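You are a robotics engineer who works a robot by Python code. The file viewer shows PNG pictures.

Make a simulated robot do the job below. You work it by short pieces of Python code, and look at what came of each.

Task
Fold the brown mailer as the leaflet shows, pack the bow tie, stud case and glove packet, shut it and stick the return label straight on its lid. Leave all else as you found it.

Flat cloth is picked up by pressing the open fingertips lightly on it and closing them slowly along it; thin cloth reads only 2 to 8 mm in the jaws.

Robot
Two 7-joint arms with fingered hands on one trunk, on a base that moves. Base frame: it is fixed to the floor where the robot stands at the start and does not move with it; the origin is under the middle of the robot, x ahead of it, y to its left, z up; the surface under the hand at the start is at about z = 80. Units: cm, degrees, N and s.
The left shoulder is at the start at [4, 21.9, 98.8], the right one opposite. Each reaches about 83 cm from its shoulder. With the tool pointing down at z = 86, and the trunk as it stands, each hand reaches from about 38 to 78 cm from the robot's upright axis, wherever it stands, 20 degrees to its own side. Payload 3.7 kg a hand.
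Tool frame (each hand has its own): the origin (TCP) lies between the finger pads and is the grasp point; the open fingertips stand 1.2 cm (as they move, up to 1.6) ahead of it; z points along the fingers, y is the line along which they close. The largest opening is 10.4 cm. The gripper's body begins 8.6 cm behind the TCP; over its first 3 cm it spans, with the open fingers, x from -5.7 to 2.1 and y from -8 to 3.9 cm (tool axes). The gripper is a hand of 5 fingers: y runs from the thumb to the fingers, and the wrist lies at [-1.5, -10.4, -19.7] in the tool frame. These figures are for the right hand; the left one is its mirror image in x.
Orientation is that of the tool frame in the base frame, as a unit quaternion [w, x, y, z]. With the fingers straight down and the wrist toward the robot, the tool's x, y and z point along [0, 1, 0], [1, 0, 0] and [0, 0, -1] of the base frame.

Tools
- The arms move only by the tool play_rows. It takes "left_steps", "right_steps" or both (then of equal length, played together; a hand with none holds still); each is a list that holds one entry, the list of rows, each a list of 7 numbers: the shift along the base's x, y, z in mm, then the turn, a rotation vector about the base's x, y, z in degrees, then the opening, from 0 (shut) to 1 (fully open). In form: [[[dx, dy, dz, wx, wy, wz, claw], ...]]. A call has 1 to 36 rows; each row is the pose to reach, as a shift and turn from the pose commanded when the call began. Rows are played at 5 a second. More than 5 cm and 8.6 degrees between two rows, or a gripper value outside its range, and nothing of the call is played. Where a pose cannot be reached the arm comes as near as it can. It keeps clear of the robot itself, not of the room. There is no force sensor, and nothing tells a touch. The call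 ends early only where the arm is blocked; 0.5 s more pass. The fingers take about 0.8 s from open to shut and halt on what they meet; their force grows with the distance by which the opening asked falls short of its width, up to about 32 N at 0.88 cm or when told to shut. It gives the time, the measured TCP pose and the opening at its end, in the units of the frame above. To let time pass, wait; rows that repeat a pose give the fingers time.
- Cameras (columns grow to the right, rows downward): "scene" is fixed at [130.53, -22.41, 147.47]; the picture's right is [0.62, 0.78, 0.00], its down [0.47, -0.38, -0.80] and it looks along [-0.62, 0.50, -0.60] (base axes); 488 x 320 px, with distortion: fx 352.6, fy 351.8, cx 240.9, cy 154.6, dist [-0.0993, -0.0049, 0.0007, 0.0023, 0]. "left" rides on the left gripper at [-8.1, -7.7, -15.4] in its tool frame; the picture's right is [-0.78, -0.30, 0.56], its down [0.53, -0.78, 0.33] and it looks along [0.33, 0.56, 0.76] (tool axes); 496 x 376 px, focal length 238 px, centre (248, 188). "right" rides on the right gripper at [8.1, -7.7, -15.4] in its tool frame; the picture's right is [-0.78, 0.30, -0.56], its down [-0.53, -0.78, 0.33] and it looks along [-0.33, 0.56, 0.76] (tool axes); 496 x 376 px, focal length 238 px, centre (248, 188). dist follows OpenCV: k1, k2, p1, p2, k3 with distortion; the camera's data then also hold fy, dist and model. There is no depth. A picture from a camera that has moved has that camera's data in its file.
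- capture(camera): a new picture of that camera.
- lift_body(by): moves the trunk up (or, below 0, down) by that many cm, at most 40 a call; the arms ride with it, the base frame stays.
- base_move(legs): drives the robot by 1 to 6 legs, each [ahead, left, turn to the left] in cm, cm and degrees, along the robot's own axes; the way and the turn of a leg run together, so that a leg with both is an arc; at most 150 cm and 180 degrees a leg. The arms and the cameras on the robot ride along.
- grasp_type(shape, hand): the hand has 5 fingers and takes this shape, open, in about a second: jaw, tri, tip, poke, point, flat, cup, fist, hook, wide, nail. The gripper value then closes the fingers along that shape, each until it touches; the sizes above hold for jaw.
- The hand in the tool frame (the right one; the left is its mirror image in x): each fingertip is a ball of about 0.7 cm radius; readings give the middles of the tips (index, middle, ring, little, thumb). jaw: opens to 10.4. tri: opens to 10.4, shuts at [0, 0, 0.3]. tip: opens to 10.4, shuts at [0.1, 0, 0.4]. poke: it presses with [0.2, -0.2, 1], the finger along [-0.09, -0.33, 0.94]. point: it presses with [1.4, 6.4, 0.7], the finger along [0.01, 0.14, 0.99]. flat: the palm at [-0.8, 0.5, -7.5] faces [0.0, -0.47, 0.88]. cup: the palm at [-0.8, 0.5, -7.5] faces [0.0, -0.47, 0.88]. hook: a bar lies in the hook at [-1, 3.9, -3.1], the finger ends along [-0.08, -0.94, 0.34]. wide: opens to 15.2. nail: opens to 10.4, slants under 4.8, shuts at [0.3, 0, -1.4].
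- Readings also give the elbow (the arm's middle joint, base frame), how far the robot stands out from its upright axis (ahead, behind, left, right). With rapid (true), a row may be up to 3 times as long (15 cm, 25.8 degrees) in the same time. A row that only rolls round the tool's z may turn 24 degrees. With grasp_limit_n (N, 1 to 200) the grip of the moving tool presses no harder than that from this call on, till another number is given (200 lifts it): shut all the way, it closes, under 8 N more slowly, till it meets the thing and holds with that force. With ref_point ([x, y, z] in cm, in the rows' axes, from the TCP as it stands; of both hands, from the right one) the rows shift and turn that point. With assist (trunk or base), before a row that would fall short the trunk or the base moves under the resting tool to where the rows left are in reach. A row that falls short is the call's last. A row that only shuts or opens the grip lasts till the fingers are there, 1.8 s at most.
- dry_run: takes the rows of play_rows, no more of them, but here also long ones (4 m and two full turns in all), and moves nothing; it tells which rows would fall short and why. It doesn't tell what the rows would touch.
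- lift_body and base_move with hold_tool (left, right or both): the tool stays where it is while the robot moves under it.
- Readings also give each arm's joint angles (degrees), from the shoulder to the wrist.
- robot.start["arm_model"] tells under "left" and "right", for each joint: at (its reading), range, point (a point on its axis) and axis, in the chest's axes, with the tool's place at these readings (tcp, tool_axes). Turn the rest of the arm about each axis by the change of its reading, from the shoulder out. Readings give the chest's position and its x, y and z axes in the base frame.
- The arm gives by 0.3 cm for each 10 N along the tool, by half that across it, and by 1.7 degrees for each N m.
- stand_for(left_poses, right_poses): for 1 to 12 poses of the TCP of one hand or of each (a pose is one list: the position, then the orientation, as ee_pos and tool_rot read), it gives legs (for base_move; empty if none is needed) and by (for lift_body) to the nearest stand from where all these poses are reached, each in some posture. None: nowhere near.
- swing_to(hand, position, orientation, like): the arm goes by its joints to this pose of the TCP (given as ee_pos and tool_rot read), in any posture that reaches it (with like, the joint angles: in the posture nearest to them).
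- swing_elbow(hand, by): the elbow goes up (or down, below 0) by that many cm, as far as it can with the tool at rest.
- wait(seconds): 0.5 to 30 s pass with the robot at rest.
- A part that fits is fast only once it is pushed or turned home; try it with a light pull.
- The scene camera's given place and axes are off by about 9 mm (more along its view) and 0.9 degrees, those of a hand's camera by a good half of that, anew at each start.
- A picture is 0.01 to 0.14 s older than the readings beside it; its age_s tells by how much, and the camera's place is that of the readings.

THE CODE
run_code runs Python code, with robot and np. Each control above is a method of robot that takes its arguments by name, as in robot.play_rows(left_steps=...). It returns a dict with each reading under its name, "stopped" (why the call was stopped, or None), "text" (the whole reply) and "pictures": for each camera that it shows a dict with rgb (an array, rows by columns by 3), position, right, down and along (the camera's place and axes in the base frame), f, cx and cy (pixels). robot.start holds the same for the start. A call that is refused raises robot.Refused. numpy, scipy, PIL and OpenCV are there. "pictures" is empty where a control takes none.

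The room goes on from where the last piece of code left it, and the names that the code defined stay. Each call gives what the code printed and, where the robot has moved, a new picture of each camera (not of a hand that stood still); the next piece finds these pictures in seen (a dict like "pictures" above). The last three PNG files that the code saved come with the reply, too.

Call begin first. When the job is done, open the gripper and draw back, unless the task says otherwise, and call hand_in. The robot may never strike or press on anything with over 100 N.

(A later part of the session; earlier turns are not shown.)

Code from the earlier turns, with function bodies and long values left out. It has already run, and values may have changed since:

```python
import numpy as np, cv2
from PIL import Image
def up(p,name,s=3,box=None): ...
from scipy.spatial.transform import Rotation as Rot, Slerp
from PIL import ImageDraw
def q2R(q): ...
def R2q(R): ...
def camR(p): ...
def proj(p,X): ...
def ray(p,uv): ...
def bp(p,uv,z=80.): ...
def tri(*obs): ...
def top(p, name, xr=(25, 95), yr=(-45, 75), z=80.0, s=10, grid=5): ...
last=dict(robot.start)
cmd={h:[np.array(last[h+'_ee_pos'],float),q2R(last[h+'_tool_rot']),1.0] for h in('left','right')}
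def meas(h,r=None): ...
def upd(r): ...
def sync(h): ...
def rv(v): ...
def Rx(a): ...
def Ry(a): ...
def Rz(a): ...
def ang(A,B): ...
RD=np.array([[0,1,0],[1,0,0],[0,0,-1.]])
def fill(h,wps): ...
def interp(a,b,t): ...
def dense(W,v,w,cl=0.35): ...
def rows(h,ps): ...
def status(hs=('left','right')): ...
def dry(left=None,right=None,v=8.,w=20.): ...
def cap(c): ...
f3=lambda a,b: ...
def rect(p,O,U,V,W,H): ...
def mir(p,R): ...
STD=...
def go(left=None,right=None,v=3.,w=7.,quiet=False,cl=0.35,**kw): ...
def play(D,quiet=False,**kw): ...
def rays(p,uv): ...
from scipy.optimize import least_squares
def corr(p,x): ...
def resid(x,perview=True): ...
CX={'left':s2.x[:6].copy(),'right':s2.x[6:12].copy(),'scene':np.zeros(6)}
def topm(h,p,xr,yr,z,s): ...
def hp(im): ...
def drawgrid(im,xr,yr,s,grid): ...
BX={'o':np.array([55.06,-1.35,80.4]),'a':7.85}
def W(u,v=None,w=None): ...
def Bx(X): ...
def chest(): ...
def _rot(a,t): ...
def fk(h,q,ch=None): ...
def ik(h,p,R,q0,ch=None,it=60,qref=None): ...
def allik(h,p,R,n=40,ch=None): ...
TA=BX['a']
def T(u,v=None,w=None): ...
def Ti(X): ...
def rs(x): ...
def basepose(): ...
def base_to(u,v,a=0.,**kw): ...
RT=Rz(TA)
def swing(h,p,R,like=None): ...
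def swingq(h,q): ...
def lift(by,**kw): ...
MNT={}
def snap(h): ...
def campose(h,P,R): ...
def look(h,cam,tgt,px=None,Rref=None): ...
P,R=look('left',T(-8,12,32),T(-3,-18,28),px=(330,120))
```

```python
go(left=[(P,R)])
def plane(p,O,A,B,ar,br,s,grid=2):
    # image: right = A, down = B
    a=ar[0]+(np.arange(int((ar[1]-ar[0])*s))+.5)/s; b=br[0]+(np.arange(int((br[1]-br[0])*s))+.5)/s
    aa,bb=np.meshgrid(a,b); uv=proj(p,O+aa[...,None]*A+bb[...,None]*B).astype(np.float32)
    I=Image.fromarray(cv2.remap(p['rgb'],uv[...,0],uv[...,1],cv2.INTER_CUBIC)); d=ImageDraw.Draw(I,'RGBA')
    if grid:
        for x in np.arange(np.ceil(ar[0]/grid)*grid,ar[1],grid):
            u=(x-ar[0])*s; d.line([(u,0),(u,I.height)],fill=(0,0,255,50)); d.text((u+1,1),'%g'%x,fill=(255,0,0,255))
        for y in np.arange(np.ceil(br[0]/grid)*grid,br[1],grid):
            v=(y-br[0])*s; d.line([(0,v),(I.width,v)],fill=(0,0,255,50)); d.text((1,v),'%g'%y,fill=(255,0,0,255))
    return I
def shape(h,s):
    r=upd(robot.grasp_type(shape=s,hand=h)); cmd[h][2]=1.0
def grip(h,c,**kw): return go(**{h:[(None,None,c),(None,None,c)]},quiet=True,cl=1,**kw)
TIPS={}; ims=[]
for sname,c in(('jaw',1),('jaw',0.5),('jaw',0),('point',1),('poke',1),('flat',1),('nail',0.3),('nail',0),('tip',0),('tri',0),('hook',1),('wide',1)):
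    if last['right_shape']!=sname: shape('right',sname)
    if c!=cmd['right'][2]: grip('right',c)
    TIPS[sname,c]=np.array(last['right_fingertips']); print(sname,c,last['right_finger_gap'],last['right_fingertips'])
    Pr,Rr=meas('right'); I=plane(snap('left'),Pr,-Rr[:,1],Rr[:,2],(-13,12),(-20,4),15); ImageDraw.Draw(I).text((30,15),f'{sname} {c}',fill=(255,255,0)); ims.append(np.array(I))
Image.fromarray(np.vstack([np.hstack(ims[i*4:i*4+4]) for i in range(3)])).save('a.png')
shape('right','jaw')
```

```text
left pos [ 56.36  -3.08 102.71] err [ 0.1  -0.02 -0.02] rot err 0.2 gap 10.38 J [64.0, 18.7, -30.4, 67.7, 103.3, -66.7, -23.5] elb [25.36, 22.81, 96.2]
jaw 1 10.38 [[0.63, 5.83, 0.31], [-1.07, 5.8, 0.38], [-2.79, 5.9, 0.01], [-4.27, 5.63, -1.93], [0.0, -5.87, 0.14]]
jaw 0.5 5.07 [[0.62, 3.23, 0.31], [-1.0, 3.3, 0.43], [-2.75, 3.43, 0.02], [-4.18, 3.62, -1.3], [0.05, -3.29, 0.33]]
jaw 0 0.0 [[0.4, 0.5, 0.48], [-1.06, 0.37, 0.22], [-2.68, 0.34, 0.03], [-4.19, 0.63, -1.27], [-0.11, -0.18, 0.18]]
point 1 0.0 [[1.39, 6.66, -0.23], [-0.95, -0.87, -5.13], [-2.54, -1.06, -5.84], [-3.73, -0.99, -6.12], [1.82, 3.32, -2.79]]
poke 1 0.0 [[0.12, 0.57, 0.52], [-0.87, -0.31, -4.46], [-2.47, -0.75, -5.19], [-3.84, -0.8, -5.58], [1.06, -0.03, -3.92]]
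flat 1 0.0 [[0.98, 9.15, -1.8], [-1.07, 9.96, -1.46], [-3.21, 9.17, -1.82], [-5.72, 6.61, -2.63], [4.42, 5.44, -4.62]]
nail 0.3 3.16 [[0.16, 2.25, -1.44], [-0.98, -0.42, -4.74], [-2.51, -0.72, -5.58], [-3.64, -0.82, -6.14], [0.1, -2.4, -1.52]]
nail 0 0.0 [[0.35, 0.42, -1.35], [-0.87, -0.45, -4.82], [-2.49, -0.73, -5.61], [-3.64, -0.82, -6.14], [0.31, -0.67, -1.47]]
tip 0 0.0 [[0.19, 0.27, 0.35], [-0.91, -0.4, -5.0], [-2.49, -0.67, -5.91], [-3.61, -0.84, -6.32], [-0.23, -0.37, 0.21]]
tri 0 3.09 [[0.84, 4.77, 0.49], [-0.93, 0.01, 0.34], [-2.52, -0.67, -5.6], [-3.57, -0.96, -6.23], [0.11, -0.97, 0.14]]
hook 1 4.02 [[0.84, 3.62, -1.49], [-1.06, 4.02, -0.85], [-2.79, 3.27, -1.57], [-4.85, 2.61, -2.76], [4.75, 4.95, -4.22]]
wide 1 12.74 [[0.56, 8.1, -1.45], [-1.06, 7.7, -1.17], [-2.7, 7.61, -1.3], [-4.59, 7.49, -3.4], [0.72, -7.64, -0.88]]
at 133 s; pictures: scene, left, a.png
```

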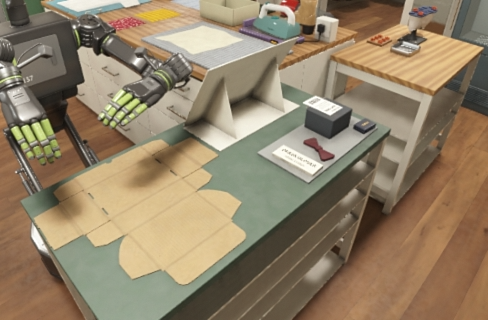

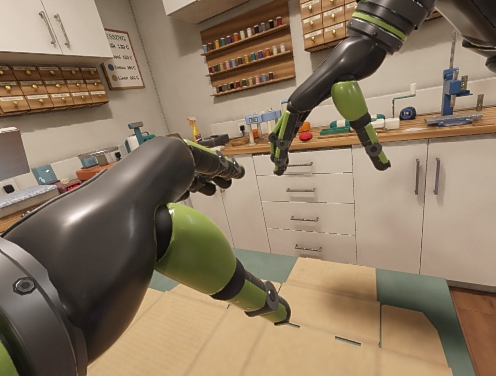

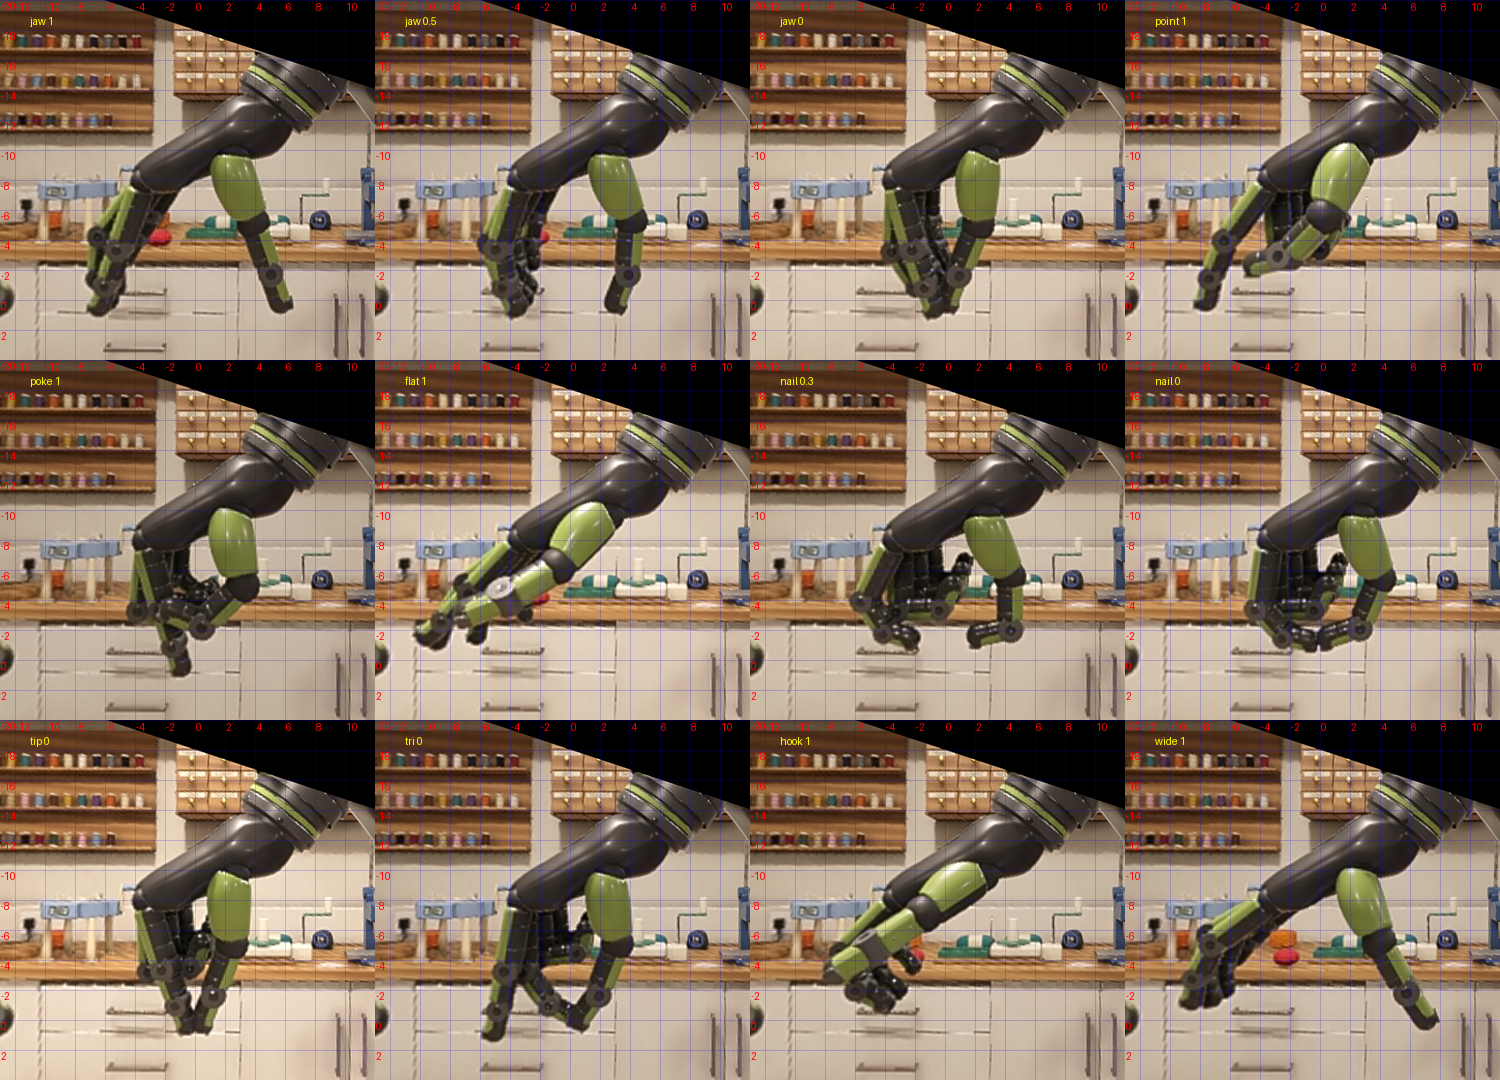

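```python
PAN={'base':(None,None,None,[(-7.5,-11.85),(-7.5,11.85),(7.5,11.85),(7.5,-11.85)]),
 'F':('base',(-7.5,0),(-1,0),[(-7.5,-11.45),(-14.6,-11.45),(-14.6,-1.05),(-13.9,-0.85),(-13.5,0),(-13.9,0.85),(-14.6,1.05),(-14.6,11.45),(-7.5,11.45)]),
 'B':('base',(7.5,0),(1,0),[(7.5,-11.45),(14.6,-11.45),(14.6,11.45),(7.5,11.45)]),
 'lid':('B',(14.6,0),(1,0),[(14.6,-10.7),(29.25,-10.7),(29.25,10.7),(14.6,10.7)]),
 'tuck':('lid',(29.25,0),(1,0),[(29.25,-10.2),(33.8,-10.2),(35.2,-9.6),(35.8,-8.2),(35.8,8.2),(35.2,9.6),(33.8,10.2),(29.25,10.2)])}
for sd,g in(('L',1),('R',-1)):
    m=lambda pts:[(a,b*g) for a,b in pts]
    PAN['eF'+sd]=('F',(0,11.45*g),(0,g),m([(-7.85,11.45),(-7.85,18.2),(-8.2,18.6),(-12.8,18.6),(-14.1,16.1),(-14.4,11.45)]))
    PAN['eB'+sd]=('B',(0,11.45*g),(0,g),m([(7.85,11.45),(7.85,18.2),(8.2,18.6),(12.8,18.6),(14.1,16.1),(14.4,11.45)]))
    PAN['S'+sd]=('base',(0,11.85*g),(0,g),m([(-7.65,11.85),(-7.65,18.85),(7.65,18.85),(7.65,11.85)]))
    PAN['sp'+sd]=('S'+sd,(0,18.85*g),(0,g),m([(-7.25,18.85),(-7.25,19.55),(7.25,19.55),(7.25,18.85)]))
    PAN['I'+sd]=('sp'+sd,(0,19.55*g),(0,g),m([(-7.25,19.55),(-6.95,26.45),(-5.3,26.45),(-5.2,26.75),(-2.7,26.75),(-2.6,26.45),(2.6,26.45),(2.7,26.75),(5.2,26.75),(5.3,26.45),(6.95,26.45),(7.25,19.55)]))
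    PAN['w'+sd]=('lid',(0,10.7*g),(0,g),m([(14.8,10.7),(15.1,12),(16.5,13.8),(18.5,15.4),(21.1,16.85),(26.5,16.85),(28.5,10.7)]))
ANG={k:0. for k in PAN}
def pT(k,A=None):
    A=A or ANG; par,h0,n,_=PAN[k]
    if par is None: return np.eye(3),np.zeros(3)
    R,t=pT(par,A); Q=_rot(np.cross([n[0],n[1],0],[0,0,1.]),np.radians(A[k])); c=np.array([h0[0],h0[1],HZ])
    return R@Q,t+R@(c-Q@c)
HZ=-0.1
def pp(k,u,v,w=0.,A=None):
    R,t=pT(k,A); return W(R@np.array([u,v,w],float)+t)
def ppoly(k,A=None,w=0.):
    R,t=pT(k,A); P=np.array([(a,b,w) for a,b in PAN[k][3]]); return W(P@R.T+t)
SLOTS=[[(a*2.4,g*10.9),(a*5.5,g*10.9),(a*5.5,g*11.4),(a*2.4,g*11.4)] for a in(1,-1) for g in(1,-1)]
def over(p,name=None,s=3,box=None,A=None,pts=None,only=None,model=True):
    im=p['rgb']; box=box or (0,0,im.shape[1],im.shape[0])
    I=Image.fromarray(cv2.resize(im[box[1]:box[3],box[0]:box[2]],None,fx=s,fy=s,interpolation=cv2.INTER_CUBIC)); d=ImageDraw.Draw(I,'RGBA')
    f=lambda X:(proj(p,np.atleast_2d(X))-box[:2]+.5)*s-.5
    if model:
      polys=[ppoly(k,A) for k in (only or PAN)]+[W(np.array([(a,b,0) for a,b in q])) for q in SLOTS]
      for P in polys:
        for a,b in zip(P,np.roll(P,-1,0)):
            uv=f(a+np.linspace(0,1,6)[:,None]*(b-a))
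            if np.abs(uv).max()<5000: d.line([tuple(x) for x in uv],fill=(0,60,255,150),width=1)
    for X in (pts if pts is not None else []):
        u,v=f(X)[0]; d.ellipse([u-3,v-3,u+3,v+3],outline=(255,0,0,255))
    if name: I.save(name)
    return I
def tips(h):
    P,R=meas(h); return P+np.array(last[h+'_fingertips'])@R.T
go(left=[(T(-2,4,20),RT@Rz(-20)@RD)],right=[(T(-8,-24,20),RT@Rz(20)@RD)])
RL=RT@Rz(-20)@RD
go(left=[(T(1.5,3,2.5),RL)])
for z in np.arange(1.6,0.75,-0.15):
    go(left=[(T(1.5,3,z),RL)],quiet=True); print(round(z,2),(meas('left')[0]-cmd['left'][0]).round(2),Ti(tips('left'))[:,2].round(2),np.array(last['left_fingertips'])[[0,1,4]].tolist())
over(snap('right'),'a.png',2)
```

```text
left pos [ 52.6    2.23 100.36] err [ 0.07 -0.11 -0.04] rot err 0.2 gap 10.38 J [83.9, 25.8, -58.3, 92.3, 60.2, -90.5, 37.2] elb [26.0, 26.12, 105.93]
right pos [ 50.61 -26.33 100.31] err [ 0.2  -0.11 -0.09] rot err 0.4 gap 9.68 J [92.3, 56.0, -69.7, 109.0, 78.1, -79.3, 33.0] elb [27.56, -55.77, 109.3]
left pos [56.09  1.82 82.78] err [-0.05 -0.01 -0.12] rot err 0.0 gap 10.38 J [67.6, 24.7, -66.1, 85.8, 47.0, -71.0, 35.9] elb [24.89, 25.23, 97.29]
1.6 [0.03 0.07 0.02] [1.35 1.25 1.6  3.54 1.39] [[-0.63, 5.77, 0.27], [1.06, 5.88, 0.37], [-0.06, -5.92, 0.23]]
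1.45 [ 0.02  0.04 -0.14] [1.04 0.94 1.29 3.23 1.08] [[-0.63, 5.77, 0.27], [1.06, 5.88, 0.37], [-0.06, -5.92, 0.23]]
1.3 [-0.04 -0.07 -0.03] [1.   0.9  1.25 3.19 1.04] [[-0.63, 5.77, 0.27], [1.06, 5.88, 0.37], [-0.06, -5.92, 0.23]]
1.15 [ 0.02  0.   -0.03] [0.85 0.75 1.1  3.04 0.89] [[-0.63, 5.77, 0.27], [1.06, 5.88, 0.37], [-0.06, -5.92, 0.23]]
1.0 [0.05 0.03 0.07] [0.82 0.73 1.08 3.02 0.82] [[-0.63, 5.77, 0.27], [1.06, 5.88, 0.37], [-0.06, -5.92, 0.23]]
0.85 [0.07 0.02 0.19] [0.82 0.72 1.07 3.01 0.76] [[-0.63, 5.77, 0.27], [1.06, 5.88, 0.37], [-0.06, -5.92, 0.23]]
at 141 s; pictures: scene, right, left, a.png
```

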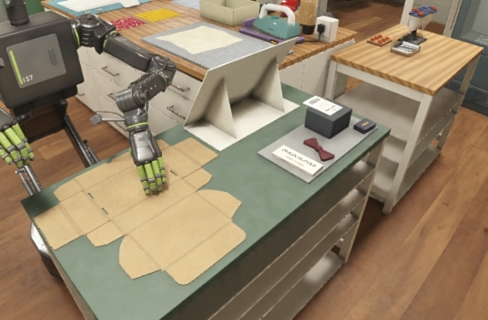

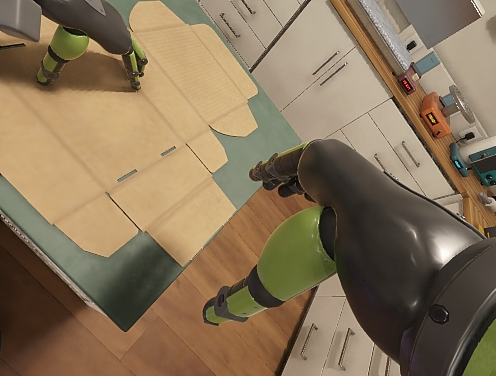

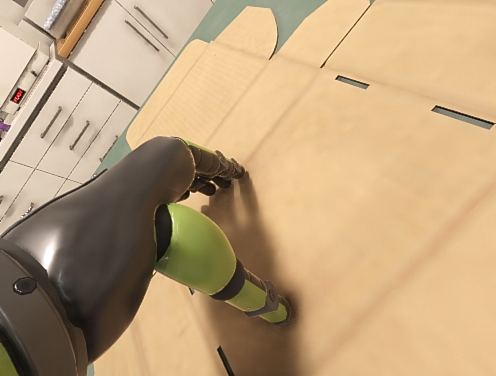

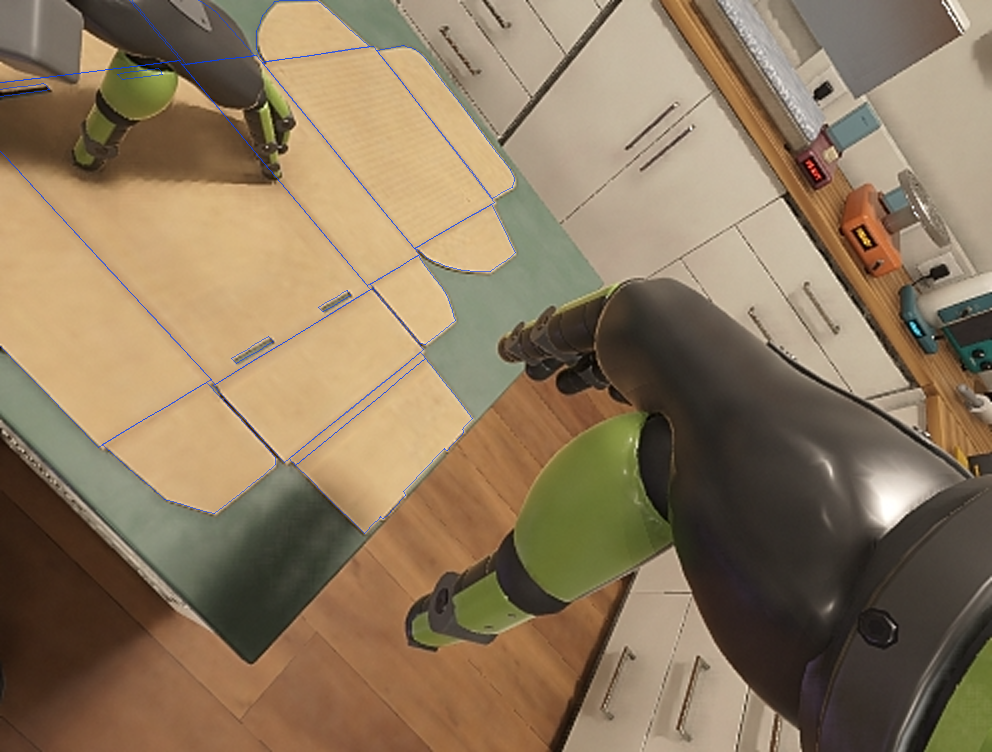

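```python
go(right=[(T(-10,-44,20),RT@Rz(25)@RD)])
print(last['right_fingertips'])
go(left=[(T(1.5-1,3-4,0.87),RL)],v=1)
BX['o']=T(-1,-4,0)
over(snap('left'),'a.png',2)
```

```text
right pos [ 51.12 -46.15 100.17] err [-0.04  0.15 -0.23] rot err 0.3 gap 9.68 J [83.9, 77.2, -61.6, 94.6, 95.3, -75.9, -7.3] elb [17.98, -62.63, 108.7]
[[0.61, 5.8, 0.29], [-1.15, 5.9, 0.4], [-2.67, 6.0, 0.07], [-4.31, 5.63, -1.93], [-0.03, -5.87, 0.1]]
left pos [55.84 -2.36 81.68] err [ 0.15 -0.09  0.41] rot err 0.6 gap 10.39 J [65.4, 19.4, -67.8, 84.3, 41.5, -70.7, 40.3] elb [25.55, 22.54, 96.85]
at 147 s; pictures: scene, right, left, a.png
```

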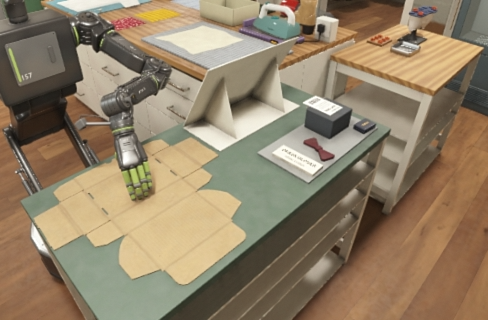

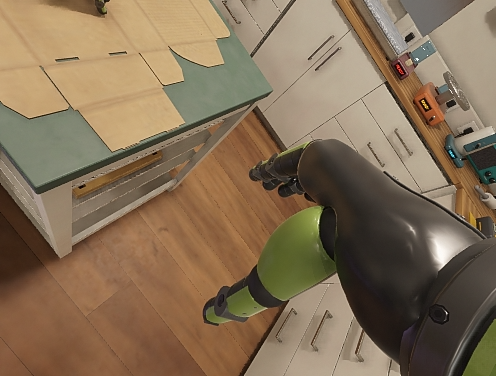

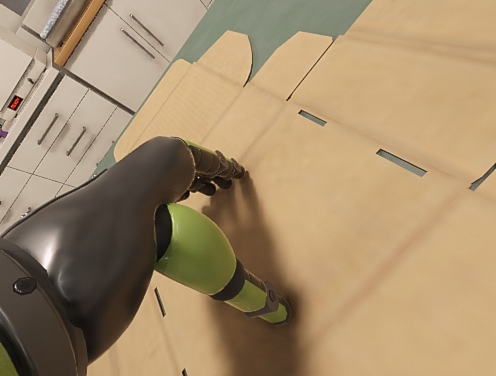

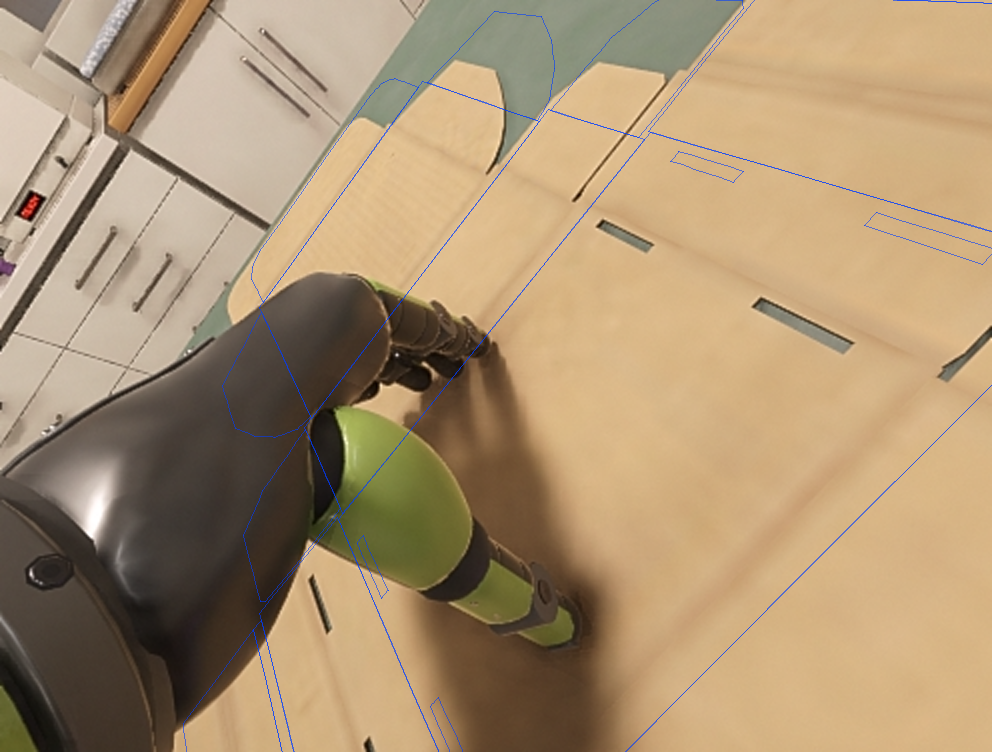

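```python
BX['o']=T(0,0,0)
print(Ti(tips('left'))[:,2].round(2),last['chest position'],last['chest axes'])
r=upd(robot.wait(seconds=0.5)); print(Ti(tips('left'))[:,2].round(2))
for z in (0.75,0.6,0.45):
    go(left=[(T(0.5,-1,z),RL)],quiet=True); print(round(z,2),(meas('left')[0]-cmd['left'][0]).round(2),Ti(tips('left'))[:,2].round(2),np.array(last['left_fingertips'])[[0,1,4]].tolist(),last['chest position'],last['chest axes'][2])
```

```text
[1.05 0.96 1.32 3.26 1.  ] [-1.73, -12.34, 108.78] [[0.9908, 0.1353, -0.0015], [-0.1353, 0.9908, 0.0017], [0.0017, -0.0014, 1.0]]
[1.   0.9  1.26 3.2  1.  ]
0.75 [ 0.13 -0.11  0.49] [1.   0.89 1.26 3.21 0.98] [[-0.63, 5.77, 0.27], [1.07, 5.85, 0.38], [-0.06, -5.92, 0.23]] [-1.74, -12.33, 108.78] [0.0015, -0.0014, 1.0]
0.6 [ 0.11 -0.12  0.64] [1.06 0.95 1.32 3.26 0.92] [[-0.63, 5.77, 0.27], [1.07, 5.85, 0.38], [-0.06, -5.92, 0.23]] [-1.83, -12.42, 108.74] [0.0009, -0.0012, 1.0]
0.45 [ 0.1  -0.08  0.43] [0.7  0.63 0.96 2.9  0.56] [[-0.63, 5.77, 0.27], [1.13, 5.94, 0.34], [-0.06, -5.92, 0.23]] [-1.82, -12.43, 108.74] [0.001, -0.0013, 1.0]
at 151 s; pictures: scene
```

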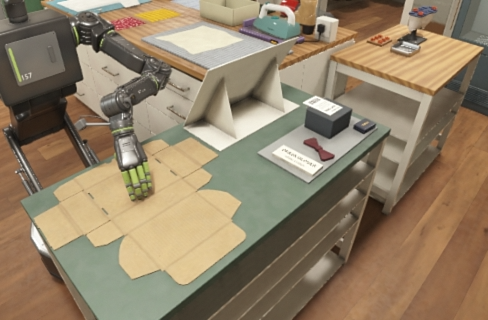

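```python
pa=snap('left')
go(left=[(T(0.0,-3,0.5),RL)],v=0.5)
print(Ti(tips('left'))[:,2].round(2),np.array(last['left_fingertips'])[[0,1,4]].tolist())
pb=snap('left')
I=[np.array(over(p,None,3,(250,0,496,200))) for p in(pa,pb)]; Image.fromarray(np.hstack(I)).save('a.png')
```

```text
left pos [55.52 -4.34 81.29] err [ 0.05 -0.02  0.39] rot err 0.9 gap 9.88 J [65.2, 16.9, -68.2, 83.9, 39.5, -71.5, 42.3] elb [25.96, 21.04, 96.75]
[0.71 0.67 0.97 2.91 0.69] [[-0.63, 5.77, 0.27], [1.1, 6.09, 0.32], [-0.04, -5.96, 0.11]]
at 154 s; pictures: scene, left, a.png
```

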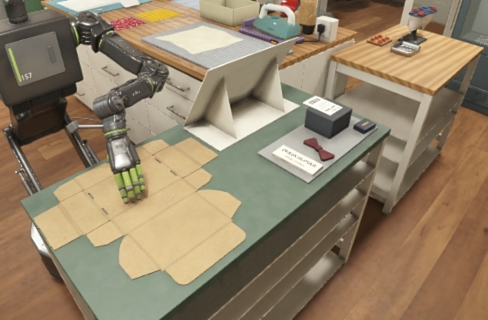

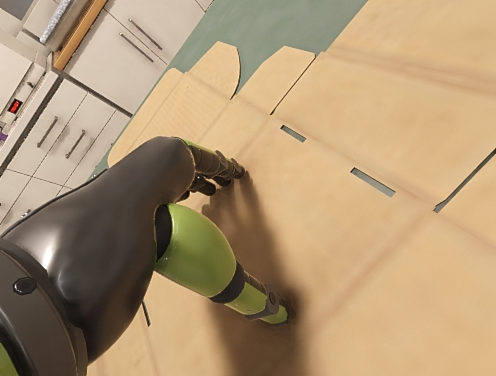

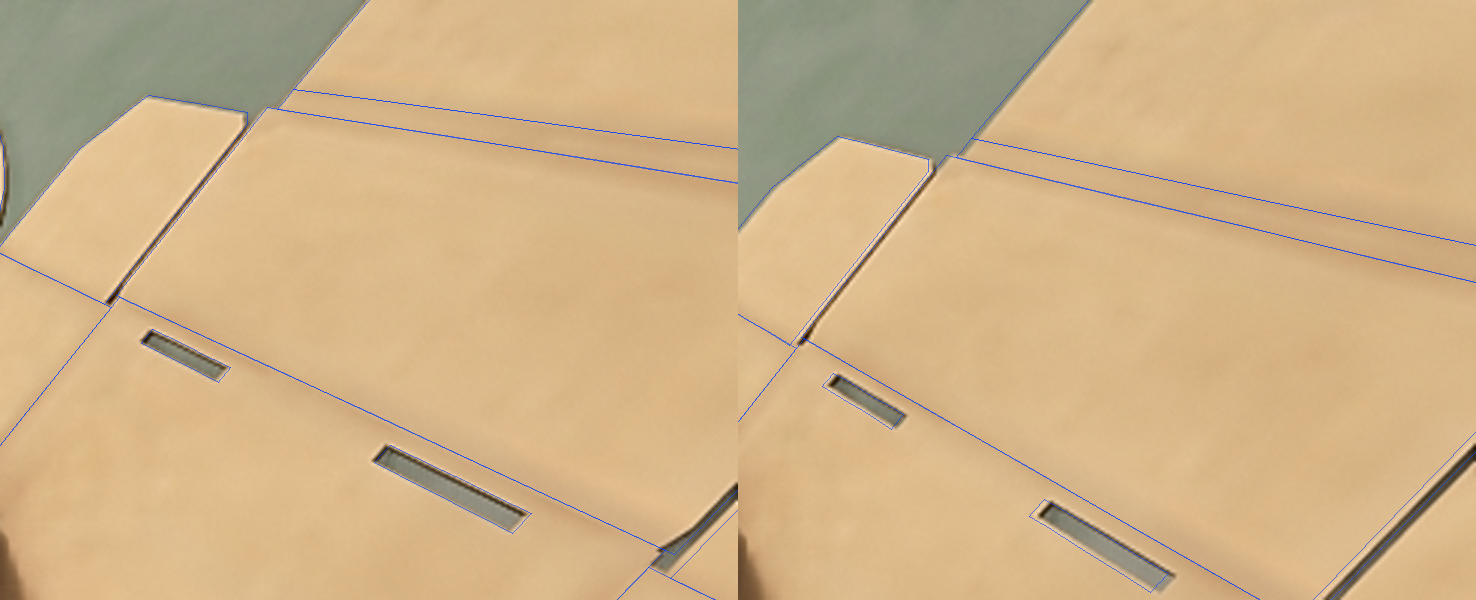

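```python
go(left=[(T(0,-3,6),RL)],quiet=True); sync('left')
shape('left','flat'); print(last['left_fingertips'])
def at(h,tip,X,R): return np.array(X,float)-R@np.array(tip,float)
tm=np.array(last['left_fingertips'][1])
go(left=[(at('left',tm,T(6,0,4),RL),RL)],quiet=True)
for z in (1.0,0.6,0.3,0.1):
    go(left=[(at('left',tm,T(6,0,z),RL),RL)],quiet=True); print(z,(meas('left')[0]-cmd['left'][0]).round(2),Ti(tips('left'))[:,2].round(2),last['left_fingertips'][:3])
go(left=[(at('left',tm,T(5.5,-2,0.1),RL),RL)],v=0.5)
print(Ti(tips('left'))[:,2].round(2),last['left_fingertips'][:3])
over(snap('left'),'a.png',3,(200,0,496,250))
```

```text
[[-1.06, 9.28, -2.14], [1.06, 10.18, -1.49], [3.23, 9.17, -1.79], [5.29, 7.05, -3.09], [-4.85, 5.36, -4.6]]
1.0 [ 0.08  0.24 -0.04] [1.87 1.41 1.91 3.04 4.14] [[-1.23, 9.61, -2.38], [1.17, 10.61, -1.92], [3.18, 9.75, -2.43]]
0.6 [ 0.06  0.16 -0.1 ] [1.36 0.9  1.42 2.57 3.64] [[-1.23, 9.61, -2.38], [1.17, 10.61, -1.92], [3.18, 9.75, -2.43]]
0.3 [ 0.01  0.23 -0.1 ] [1.06 0.6  1.12 2.27 3.34] [[-1.23, 9.61, -2.38], [1.17, 10.61, -1.92], [3.18, 9.75, -2.43]]
0.1 [ 0.01  0.29 -0.08] [0.91 0.58 0.96 2.1  3.19] [[-1.23, 9.61, -2.38], [1.13, 10.66, -2.05], [3.18, 9.75, -2.43]]
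left pos [50.58 -1.26 78.88] err [-0.03  0.21 -0.13] rot err 0.2 gap 9.59 J [59.4, 25.9, -68.0, 97.2, 37.6, -73.0, 45.4] elb [22.87, 26.14, 94.32]
[0.87 0.55 0.93 2.07 3.14] [[-1.23, 9.61, -2.38], [1.13, 10.66, -2.05], [3.18, 9.75, -2.43]]
at 164 s; pictures: scene, left, a.png
```

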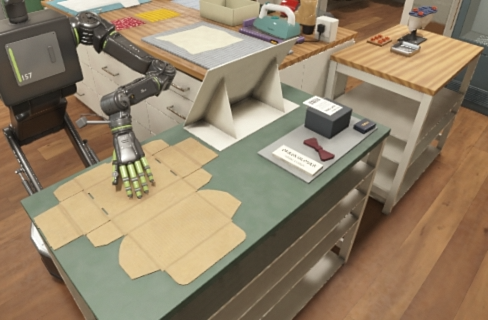

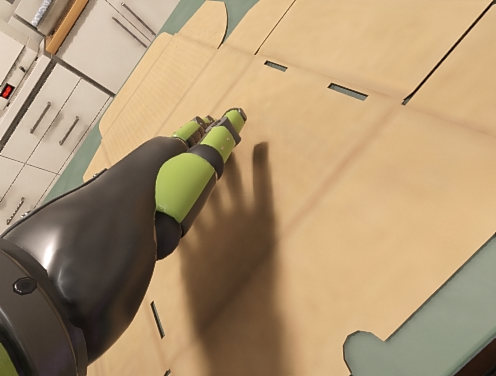

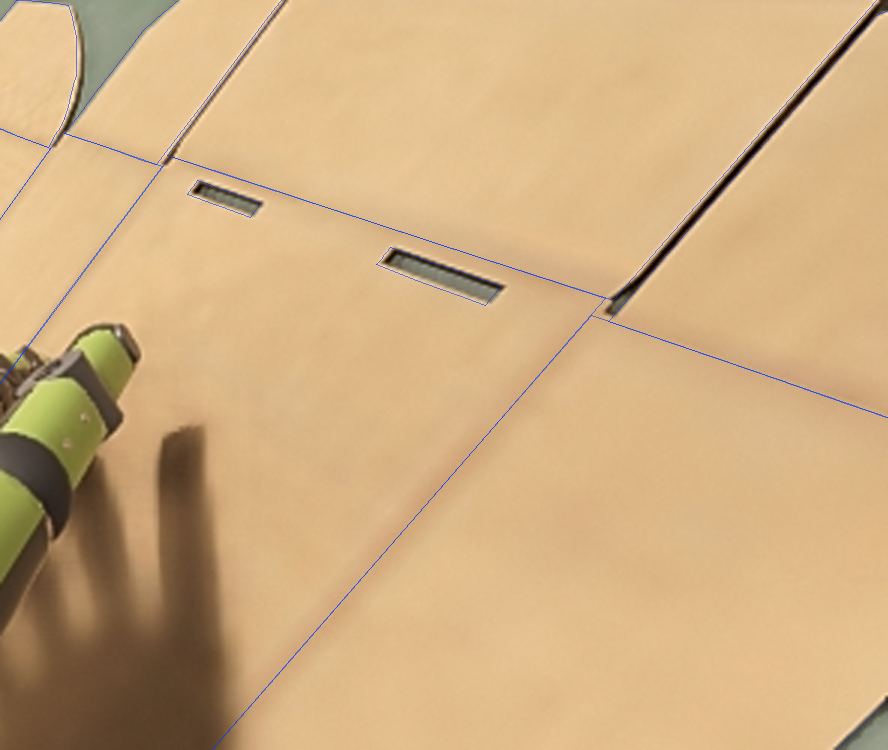

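```python
for z in (-0.3,-0.7):
    go(left=[(at('left',tm,T(5.5,-2,z),RL),RL)],quiet=True); print(z,(meas('left')[0]-cmd['left'][0]).round(2),Ti(tips('left'))[:,2].round(2),last['left_fingertips'][:3])
go(left=[(at('left',tm,T(4.5,-4,-0.7),RL),RL)],v=0.5)
print(Ti(tips('left'))[:,2].round(2),last['left_fingertips'][:3])
over(snap('left'),'a.png',3,(200,0,496,250))
```

```text
-0.3 [0.14 0.2  0.07] [0.72 0.41 0.78 1.91 2.97] [[-1.23, 9.61, -2.38], [1.13, 10.66, -2.05], [3.18, 9.75, -2.43]]
-0.7 [0.06 0.13 0.26] [0.65 0.53 0.72 1.82 2.83] [[-1.23, 9.61, -2.38], [1.14, 10.81, -2.23], [3.18, 9.75, -2.43]]
left pos [50.03 -3.14 78.39] err [0.14 0.45 0.18] rot err 1.4 gap 9.59 J [59.0, 24.0, -69.8, 98.0, 34.3, -73.5, 49.1] elb [23.26, 24.7, 94.13]
[0.58 0.32 0.65 1.75 2.75] [[-1.23, 9.61, -2.38], [1.16, 10.71, -2.09], [3.18, 9.75, -2.43]]
at 169 s; pictures: scene, left, a.png
```

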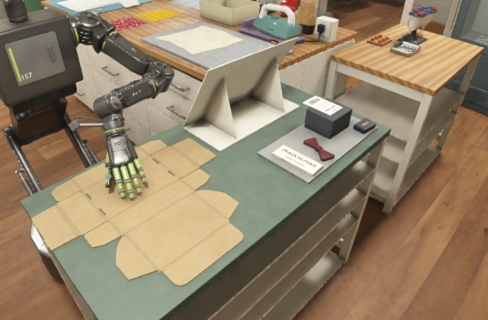

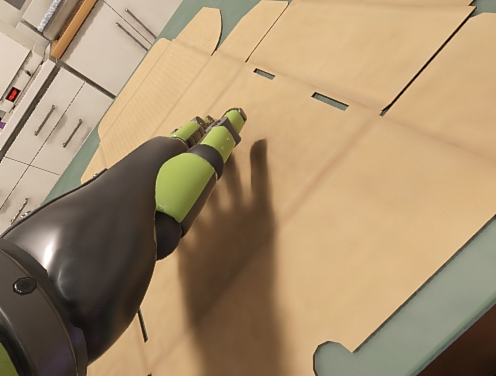

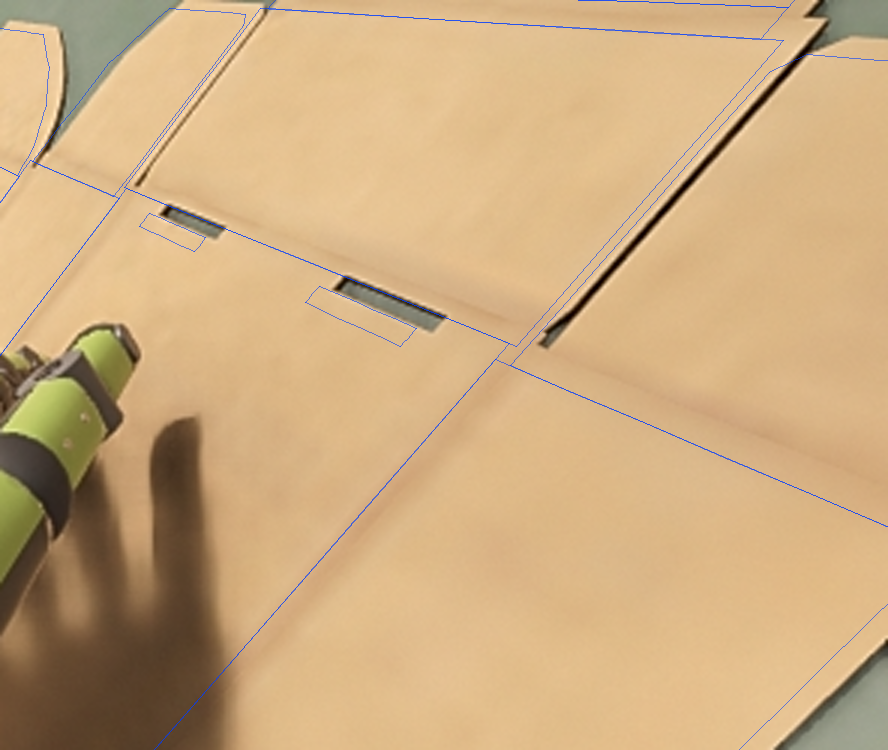

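```python
from matplotlib.path import Path as MPath
```

```text
Traceback (most recent call last):
  File "code35", line 2, in <module>
    from matplotlib.path import Path as MPath
ModuleNotFoundError: No module named 'matplotlib'
at 169 s; pictures: none, as the robot has not moved
```

```python
from scipy.ndimage import map_coordinates, gaussian_filter
def inpoly(P,poly):
    poly=np.array(poly,float); x,y=P[:,0],P[:,1]; c=np.zeros(len(P),bool)
    for (a,b),(e,f) in zip(poly,np.roll(poly,-1,0)):
        if b!=f: c^=((b>y)!=(f>y))&(x<(e-a)*(y-b)/(f-b)+a)
    return c
def _onh(k,a,b):
    for kk,(par,h0,n,_) in PAN.items():
        if par is not None and (kk==k or par==k):
            if abs((np.array(a)-h0)@n)<1e-6 and abs((np.array(b)-h0)@n)<1e-6: return kk
    return None
SAMP=[]
for k,(par,h0,n,poly) in PAN.items():
    for q in [poly]+(SLOTS if k=='base' else []):
        for a,b in zip(q,q[1:]+q[:1]):
            hk=_onh(k,a,b); a=np.array(a,float); b=np.array(b,float); L=np.linalg.norm(b-a)
            if L<0.9 or (hk is not None and hk!=k): continue
            for t in (np.arange(int(L/0.7))+.5)/int(L/0.7): SAMP.append((k,a+(b-a)*t,(b-a)/L,hk))
SK=np.array([s[0] for s in SAMP]); SP=np.array([[*s[1],0] for s in SAMP]); STn=np.array([[*s[2],0] for s in SAMP]); SH=np.array([s[3] is not None for s in SAMP])
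def sampw(d=0.):
    X=np.zeros_like(SP)
    for k in PAN:
        R,t=pT(k); m=SK==k; X[m]=(SP[m]+d*STn[m]+[0,0,-0.05])@R.T+t
    return W(X)
def visible(p,X):
    o=Bx(p['position']); Xb=Bx(X); vis=np.ones(len(X),bool)
    for k in PAN:
        R,t=pT(k); ol=(o-t)@R; xl=(Xb-t)@R; dz=xl[:,2]-ol[2]; s_=(-0.05-ol[2])/np.where(np.abs(dz)<1e-9,1e-9,dz)
        hit=(s_>0)&((1-s_)*np.linalg.norm(xl-ol,axis=1)>0.35)&inpoly(ol[:2]+s_[:,None]*(xl[:,:2]-ol[:2]),PAN[k][3])&(SK!=k)
        vis&=~hit
    return vis
def getp(n): return BX['o'][0] if n=='x' else BX['o'][1] if n=='y' else BX['o'][2] if n=='z' else BX['a'] if n=='a' else ANG[n]
def setp(n,v):
    if n in('x','y','z'): o=BX['o'].copy(); o['xyz'.index(n)]=v; BX['o']=o
    elif n=='a': BX['a']=v
    else: ANG[n]=v
def fit(pics,free=('x','y','a'),searches=(6,4,2.5,2),use=None,thr=6,show=True):
    sm=[gaussian_filter(p['rgb'].astype(float),(0.7,0.7,0)) for p in pics]
    for sr in searches:
        X=sampw(); X2=sampw(0.1); obs=[]
        for p,im in zip(pics,sm):
            uv=proj(p,X); tg=proj(p,X2)-uv; nn=np.c_[-tg[:,1],tg[:,0]]/(np.linalg.norm(tg,axis=1)[:,None]+1e-9)
            H,Wd=im.shape[:2]; ok=visible(p,X)&(uv[:,0]>3)&(uv[:,0]<Wd-4)&(uv[:,1]>3)&(uv[:,1]<H-4)
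            ok&=~SH|np.array([abs(ANG[k])>30 for k in SK])
            if use: ok&=np.isin(SK,use)
            ds=np.arange(-sr-1.5,sr+1.51,0.25); Q=uv[ok][:,None]+ds[None,:,None]*nn[ok][:,None]
            C=np.stack([map_coordinates(im[...,c],[Q[...,1],Q[...,0]],order=1,mode='nearest') for c in range(3)],-1)
            card=(C[...,0]>C[...,1]*1.07)&(C[...,1]>C[...,2]*1.12)&(C[...,0]>60)&(C[...,0]<C[...,1]*1.5)
            G=np.linalg.norm(C[:,12:]-C[:,:-12],axis=-1)*0+np.linalg.norm(C[:,8:-4]-C[:,4:-8],axis=-1); dd=ds[6:-6]
            G=G*(card[:,12:]|card[:,:-12])*np.exp(-0.5*(dd/sr)**2)
            j=G.argmax(1); g=G.max(1); good=(g>thr)&(j>0)&(j<len(dd)-1)
            idx=np.where(ok)[0][good]; obs.append((p,idx,uv[idx]+dd[j[good]][:,None]*nn[idx],nn[idx],np.minimum(g[good]/20,1)))
        x0=np.array([getp(n) for n in free],float); sc=np.array([2. if n in('x','y','z') else 20. for n in free])
        def rs(x):
            for n,v in zip(free,x): setp(n,v)
            X=sampw(); return np.concatenate([((proj(p,X[idx])-tgt)*nn).sum(1)*w for p,idx,tgt,nn,w in obs]+[(x-x0)/sc])
        s=least_squares(rs,x0,loss='cauchy',f_scale=max(0.5,sr/4)); r=rs(s.x)
    sd=np.sqrt(np.diag(np.linalg.inv(s.jac.T@s.jac)))
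    if show: print('fit: T',Ti(BX['o']).round(2),'yaw %.1f'%(BX['a']-TA),{n:(round(float(getp(n)),1),round(float(e),1)) for n,e in zip(free,sd) if n not in('x','y','z','a')},'n',[len(o[1]) for o in obs],'med %.2f'%np.median(np.abs(r)))
BX['o']=T(-0.3,-0.8,0); fit([snap('left'),snap('right'),snap('scene')])
go(left=[(at('left',tm,T(3,-9,-0.7),RL),RL)],v=1)
pics=[snap('left'),snap('right'),snap('scene')]
BX['o']=T(-0.9,-3,0); fit(pics,searches=(15,10,6,4,2))
over(pics[1],'a.png',2)
```

```text
fit: T [-0.38 -0.69  0.  ] yaw -0.1 {} n [165, 161, 355] med 0.29
left pos [49.27 -8.41 78.54] err [0.18 0.34 0.33] rot err 1.7 gap 9.59 J [58.8, 16.5, -71.4, 96.6, 30.2, -77.4, 53.4] elb [24.6, 20.89, 93.49]
fit: T [-1.39 -3.45  0.  ] yaw -0.6 {} n [181, 168, 357] med 0.28
at 173 s; pictures: scene, left, a.png
```

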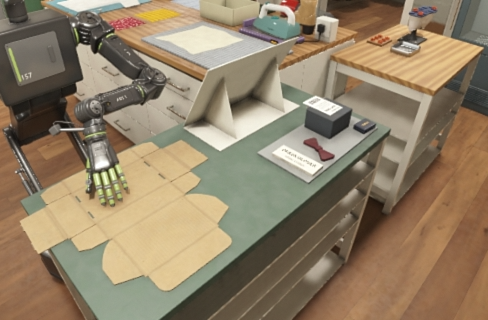

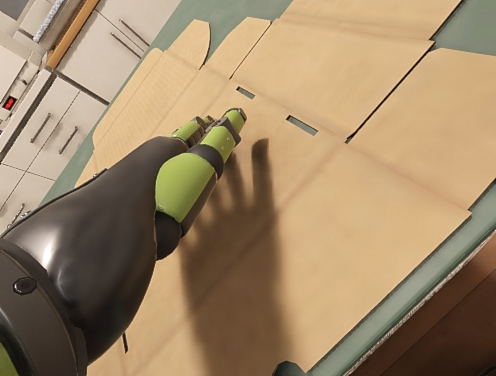

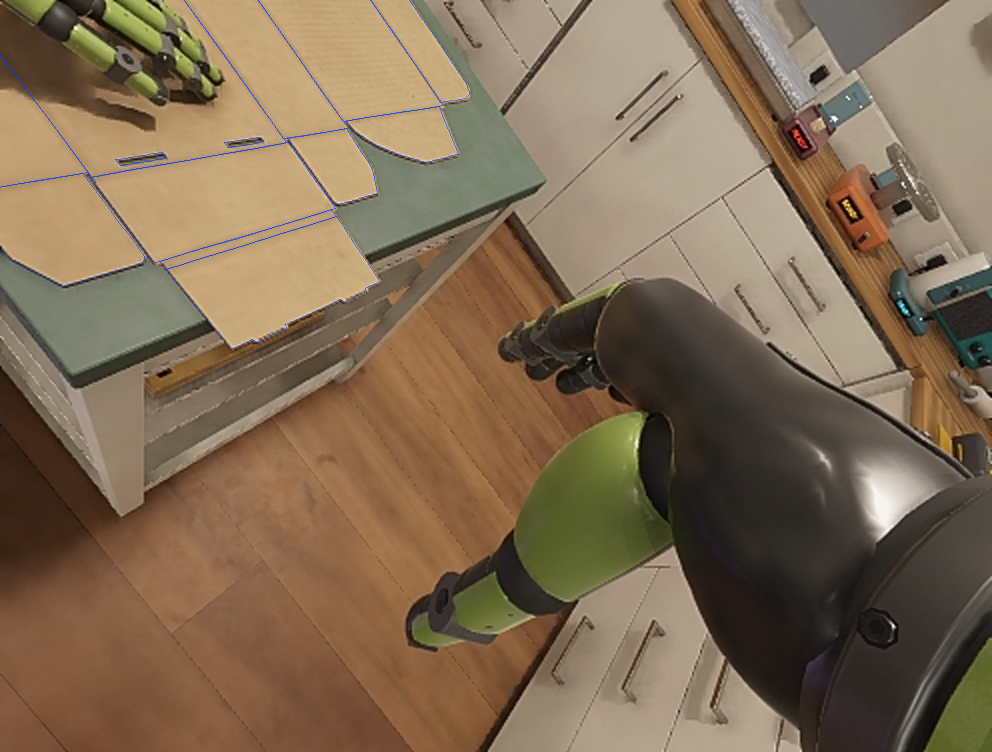

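```python
go(left=[(at('left',tm,T(3,-9,6),RL),RL)],right=[(T(-14,-36,22),RT@Rz(25)@RD)],quiet=True)
base_to(-58,-15)
tm=np.array([1.17,10.61,-1.92])
RL=RT@Rz(-10)@RD
a=Ti(W(9,10,0)); d=np.array([-3.4,-14,0])
go(left=[(at('left',tm,T(a+[0,0,6]),RL),RL),(at('left',tm,T(a+[0,0,1.5]),RL),RL)],quiet=True)
go(left=[(at('left',tm,T(a+[0,0,-0.25]),RL),RL)],v=0.6)
print(Ti(tips('left'))[:,2].round(2))
go(left=[(at('left',tm,T(a+d+[0,0,-0.25]),RL),RL)],v=1)
pics=[snap('left'),snap('right'),snap('scene')]
BX['o']=BX['o']+RT@d*0.55; fit(pics[2:],searches=(15,10,6,4,2)); fit(pics)
over(pics[2],'a.png',3,(0,100,280,320))
```

```text
base [-58.2 -15.1   0. ] -0.0 None {}
left pos [51.14  5.21 78.52] err [-0.03 -0.12  0.29] rot err 0.6 gap 9.59 J [53.6, 48.6, -59.5, 99.9, 45.2, -64.3, 38.1] elb [15.69, 23.0, 96.08]
[0.71 0.39 0.67 1.78 2.84]
left pos [49.69 -9.21 78.55] err [-0.02 -0.21  0.32] rot err 0.8 gap 9.59 J [54.7, 31.2, -64.9, 105.1, 31.6, -79.0, 54.5] elb [21.47, 15.82, 93.22]
fit: T [ -2.06 -12.28   0.  ] yaw 0.7 {} n [177] med 0.38
fit: T [ -1.93 -11.69   0.  ] yaw 0.5 {} n [45, 89, 170] med 0.40
at 186 s; pictures: scene, right, left, a.png
```

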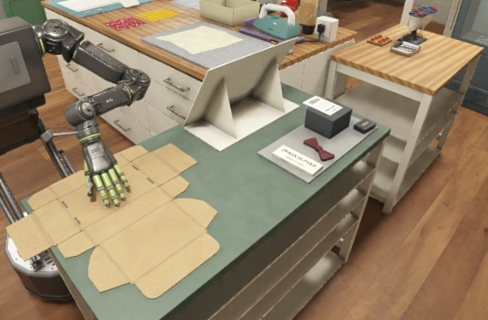

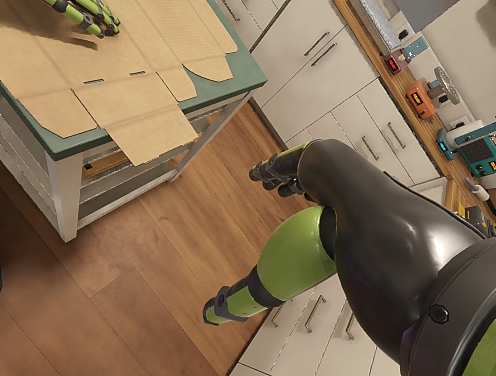

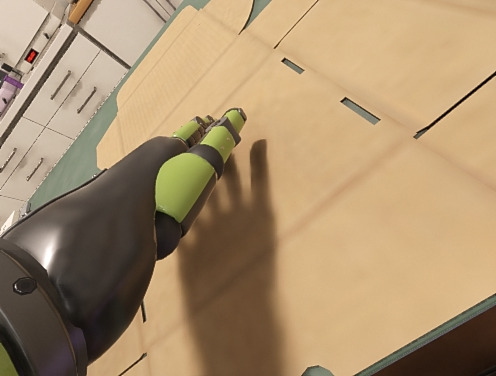

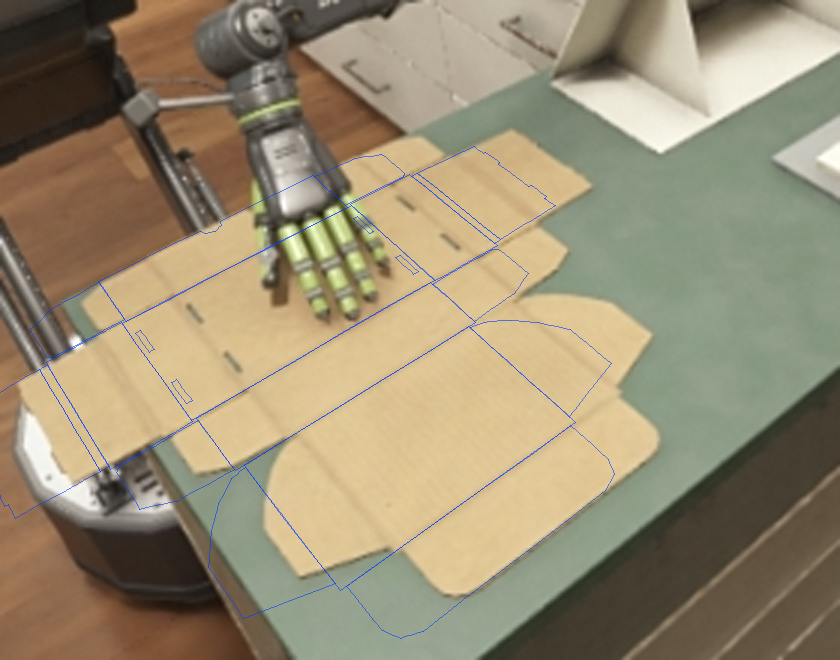

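```python
go(left=[(cmd['left'][0]+[0,0,7],RL)],quiet=True); sync('left'); shape('left','jaw')
def allpics(): return [snap('left'),snap('right'),snap('scene')]
BX['o']=T(-2.1,-7.2,0); pics=allpics(); fit(pics,searches=(8,6,4,2))
def RB(): return Rz(BX['a'])
ti=np.array(last['left_fingertips']); print(ti)
# thumb beside the ear's end, index beside the wing's edge
A_=W(10.3,18.6+1.3,0); B_=W(21.9,16.85+1.3,0)
d=B_-A_; yaw=np.degrees(np.arctan2(d[1],d[0])); e=RD@(ti[0]-ti[4]); yaw-=np.degrees(np.arctan2(e[1],e[0]))
RL=Rz(yaw)@RD; Pp=at('left',ti[4],A_+[0,0,0.6],RL); print(yaw,Ti(Pp))
print(dry(left=[(Pp+[0,0,6],RL),(Pp,RL),(Pp+RT@[-3.3,-12,0],RL)]))
go(left=[(Pp+[0,0,6],RL)],quiet=True); go(left=[(Pp+[0,0,1],RL)],v=1.5)
print(Bx(tips('left')).round(2))
over(snap('left'),'a.png',2)
```

```text
fit: T [-1.86 -6.93  0.  ] yaw 0.1 {} n [189, 179, 355] med 0.45
[[-0.69  5.92  0.21]
 [ 1.06  6.2   0.29]
 [ 2.82  6.56 -0.19]
 [ 4.54  6.09 -2.18]
 [-0.77 -5.27  0.41]]
-1.0806934669916333 [13.74883712 12.92617665  1.01      ]
every row is in reach
left fingertips at the last pose, as now bent (base frame): [[71.2, 0.3, 81.2], [71.2, 2.0, 81.1], [71.4, 3.6, 81.5], [71.2, 5.2, 83.5], [59.3, 1.1, 81.4]]
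left pos [67.14 13.39 82.45] err [0.23 0.06 0.04] rot err 0.1 gap 10.16 J [71.9, 24.1, -51.5, 38.6, 56.9, -57.7, -1.8] elb [27.08, 13.64, 100.92]
[[21.65 18.35  1.7 ]
 [21.87 20.01  1.66]
 [22.26 21.52  2.08]
 [22.33 23.15  4.07]
 [10.   20.8   1.91]]
at 196 s; pictures: scene, left, a.png
```

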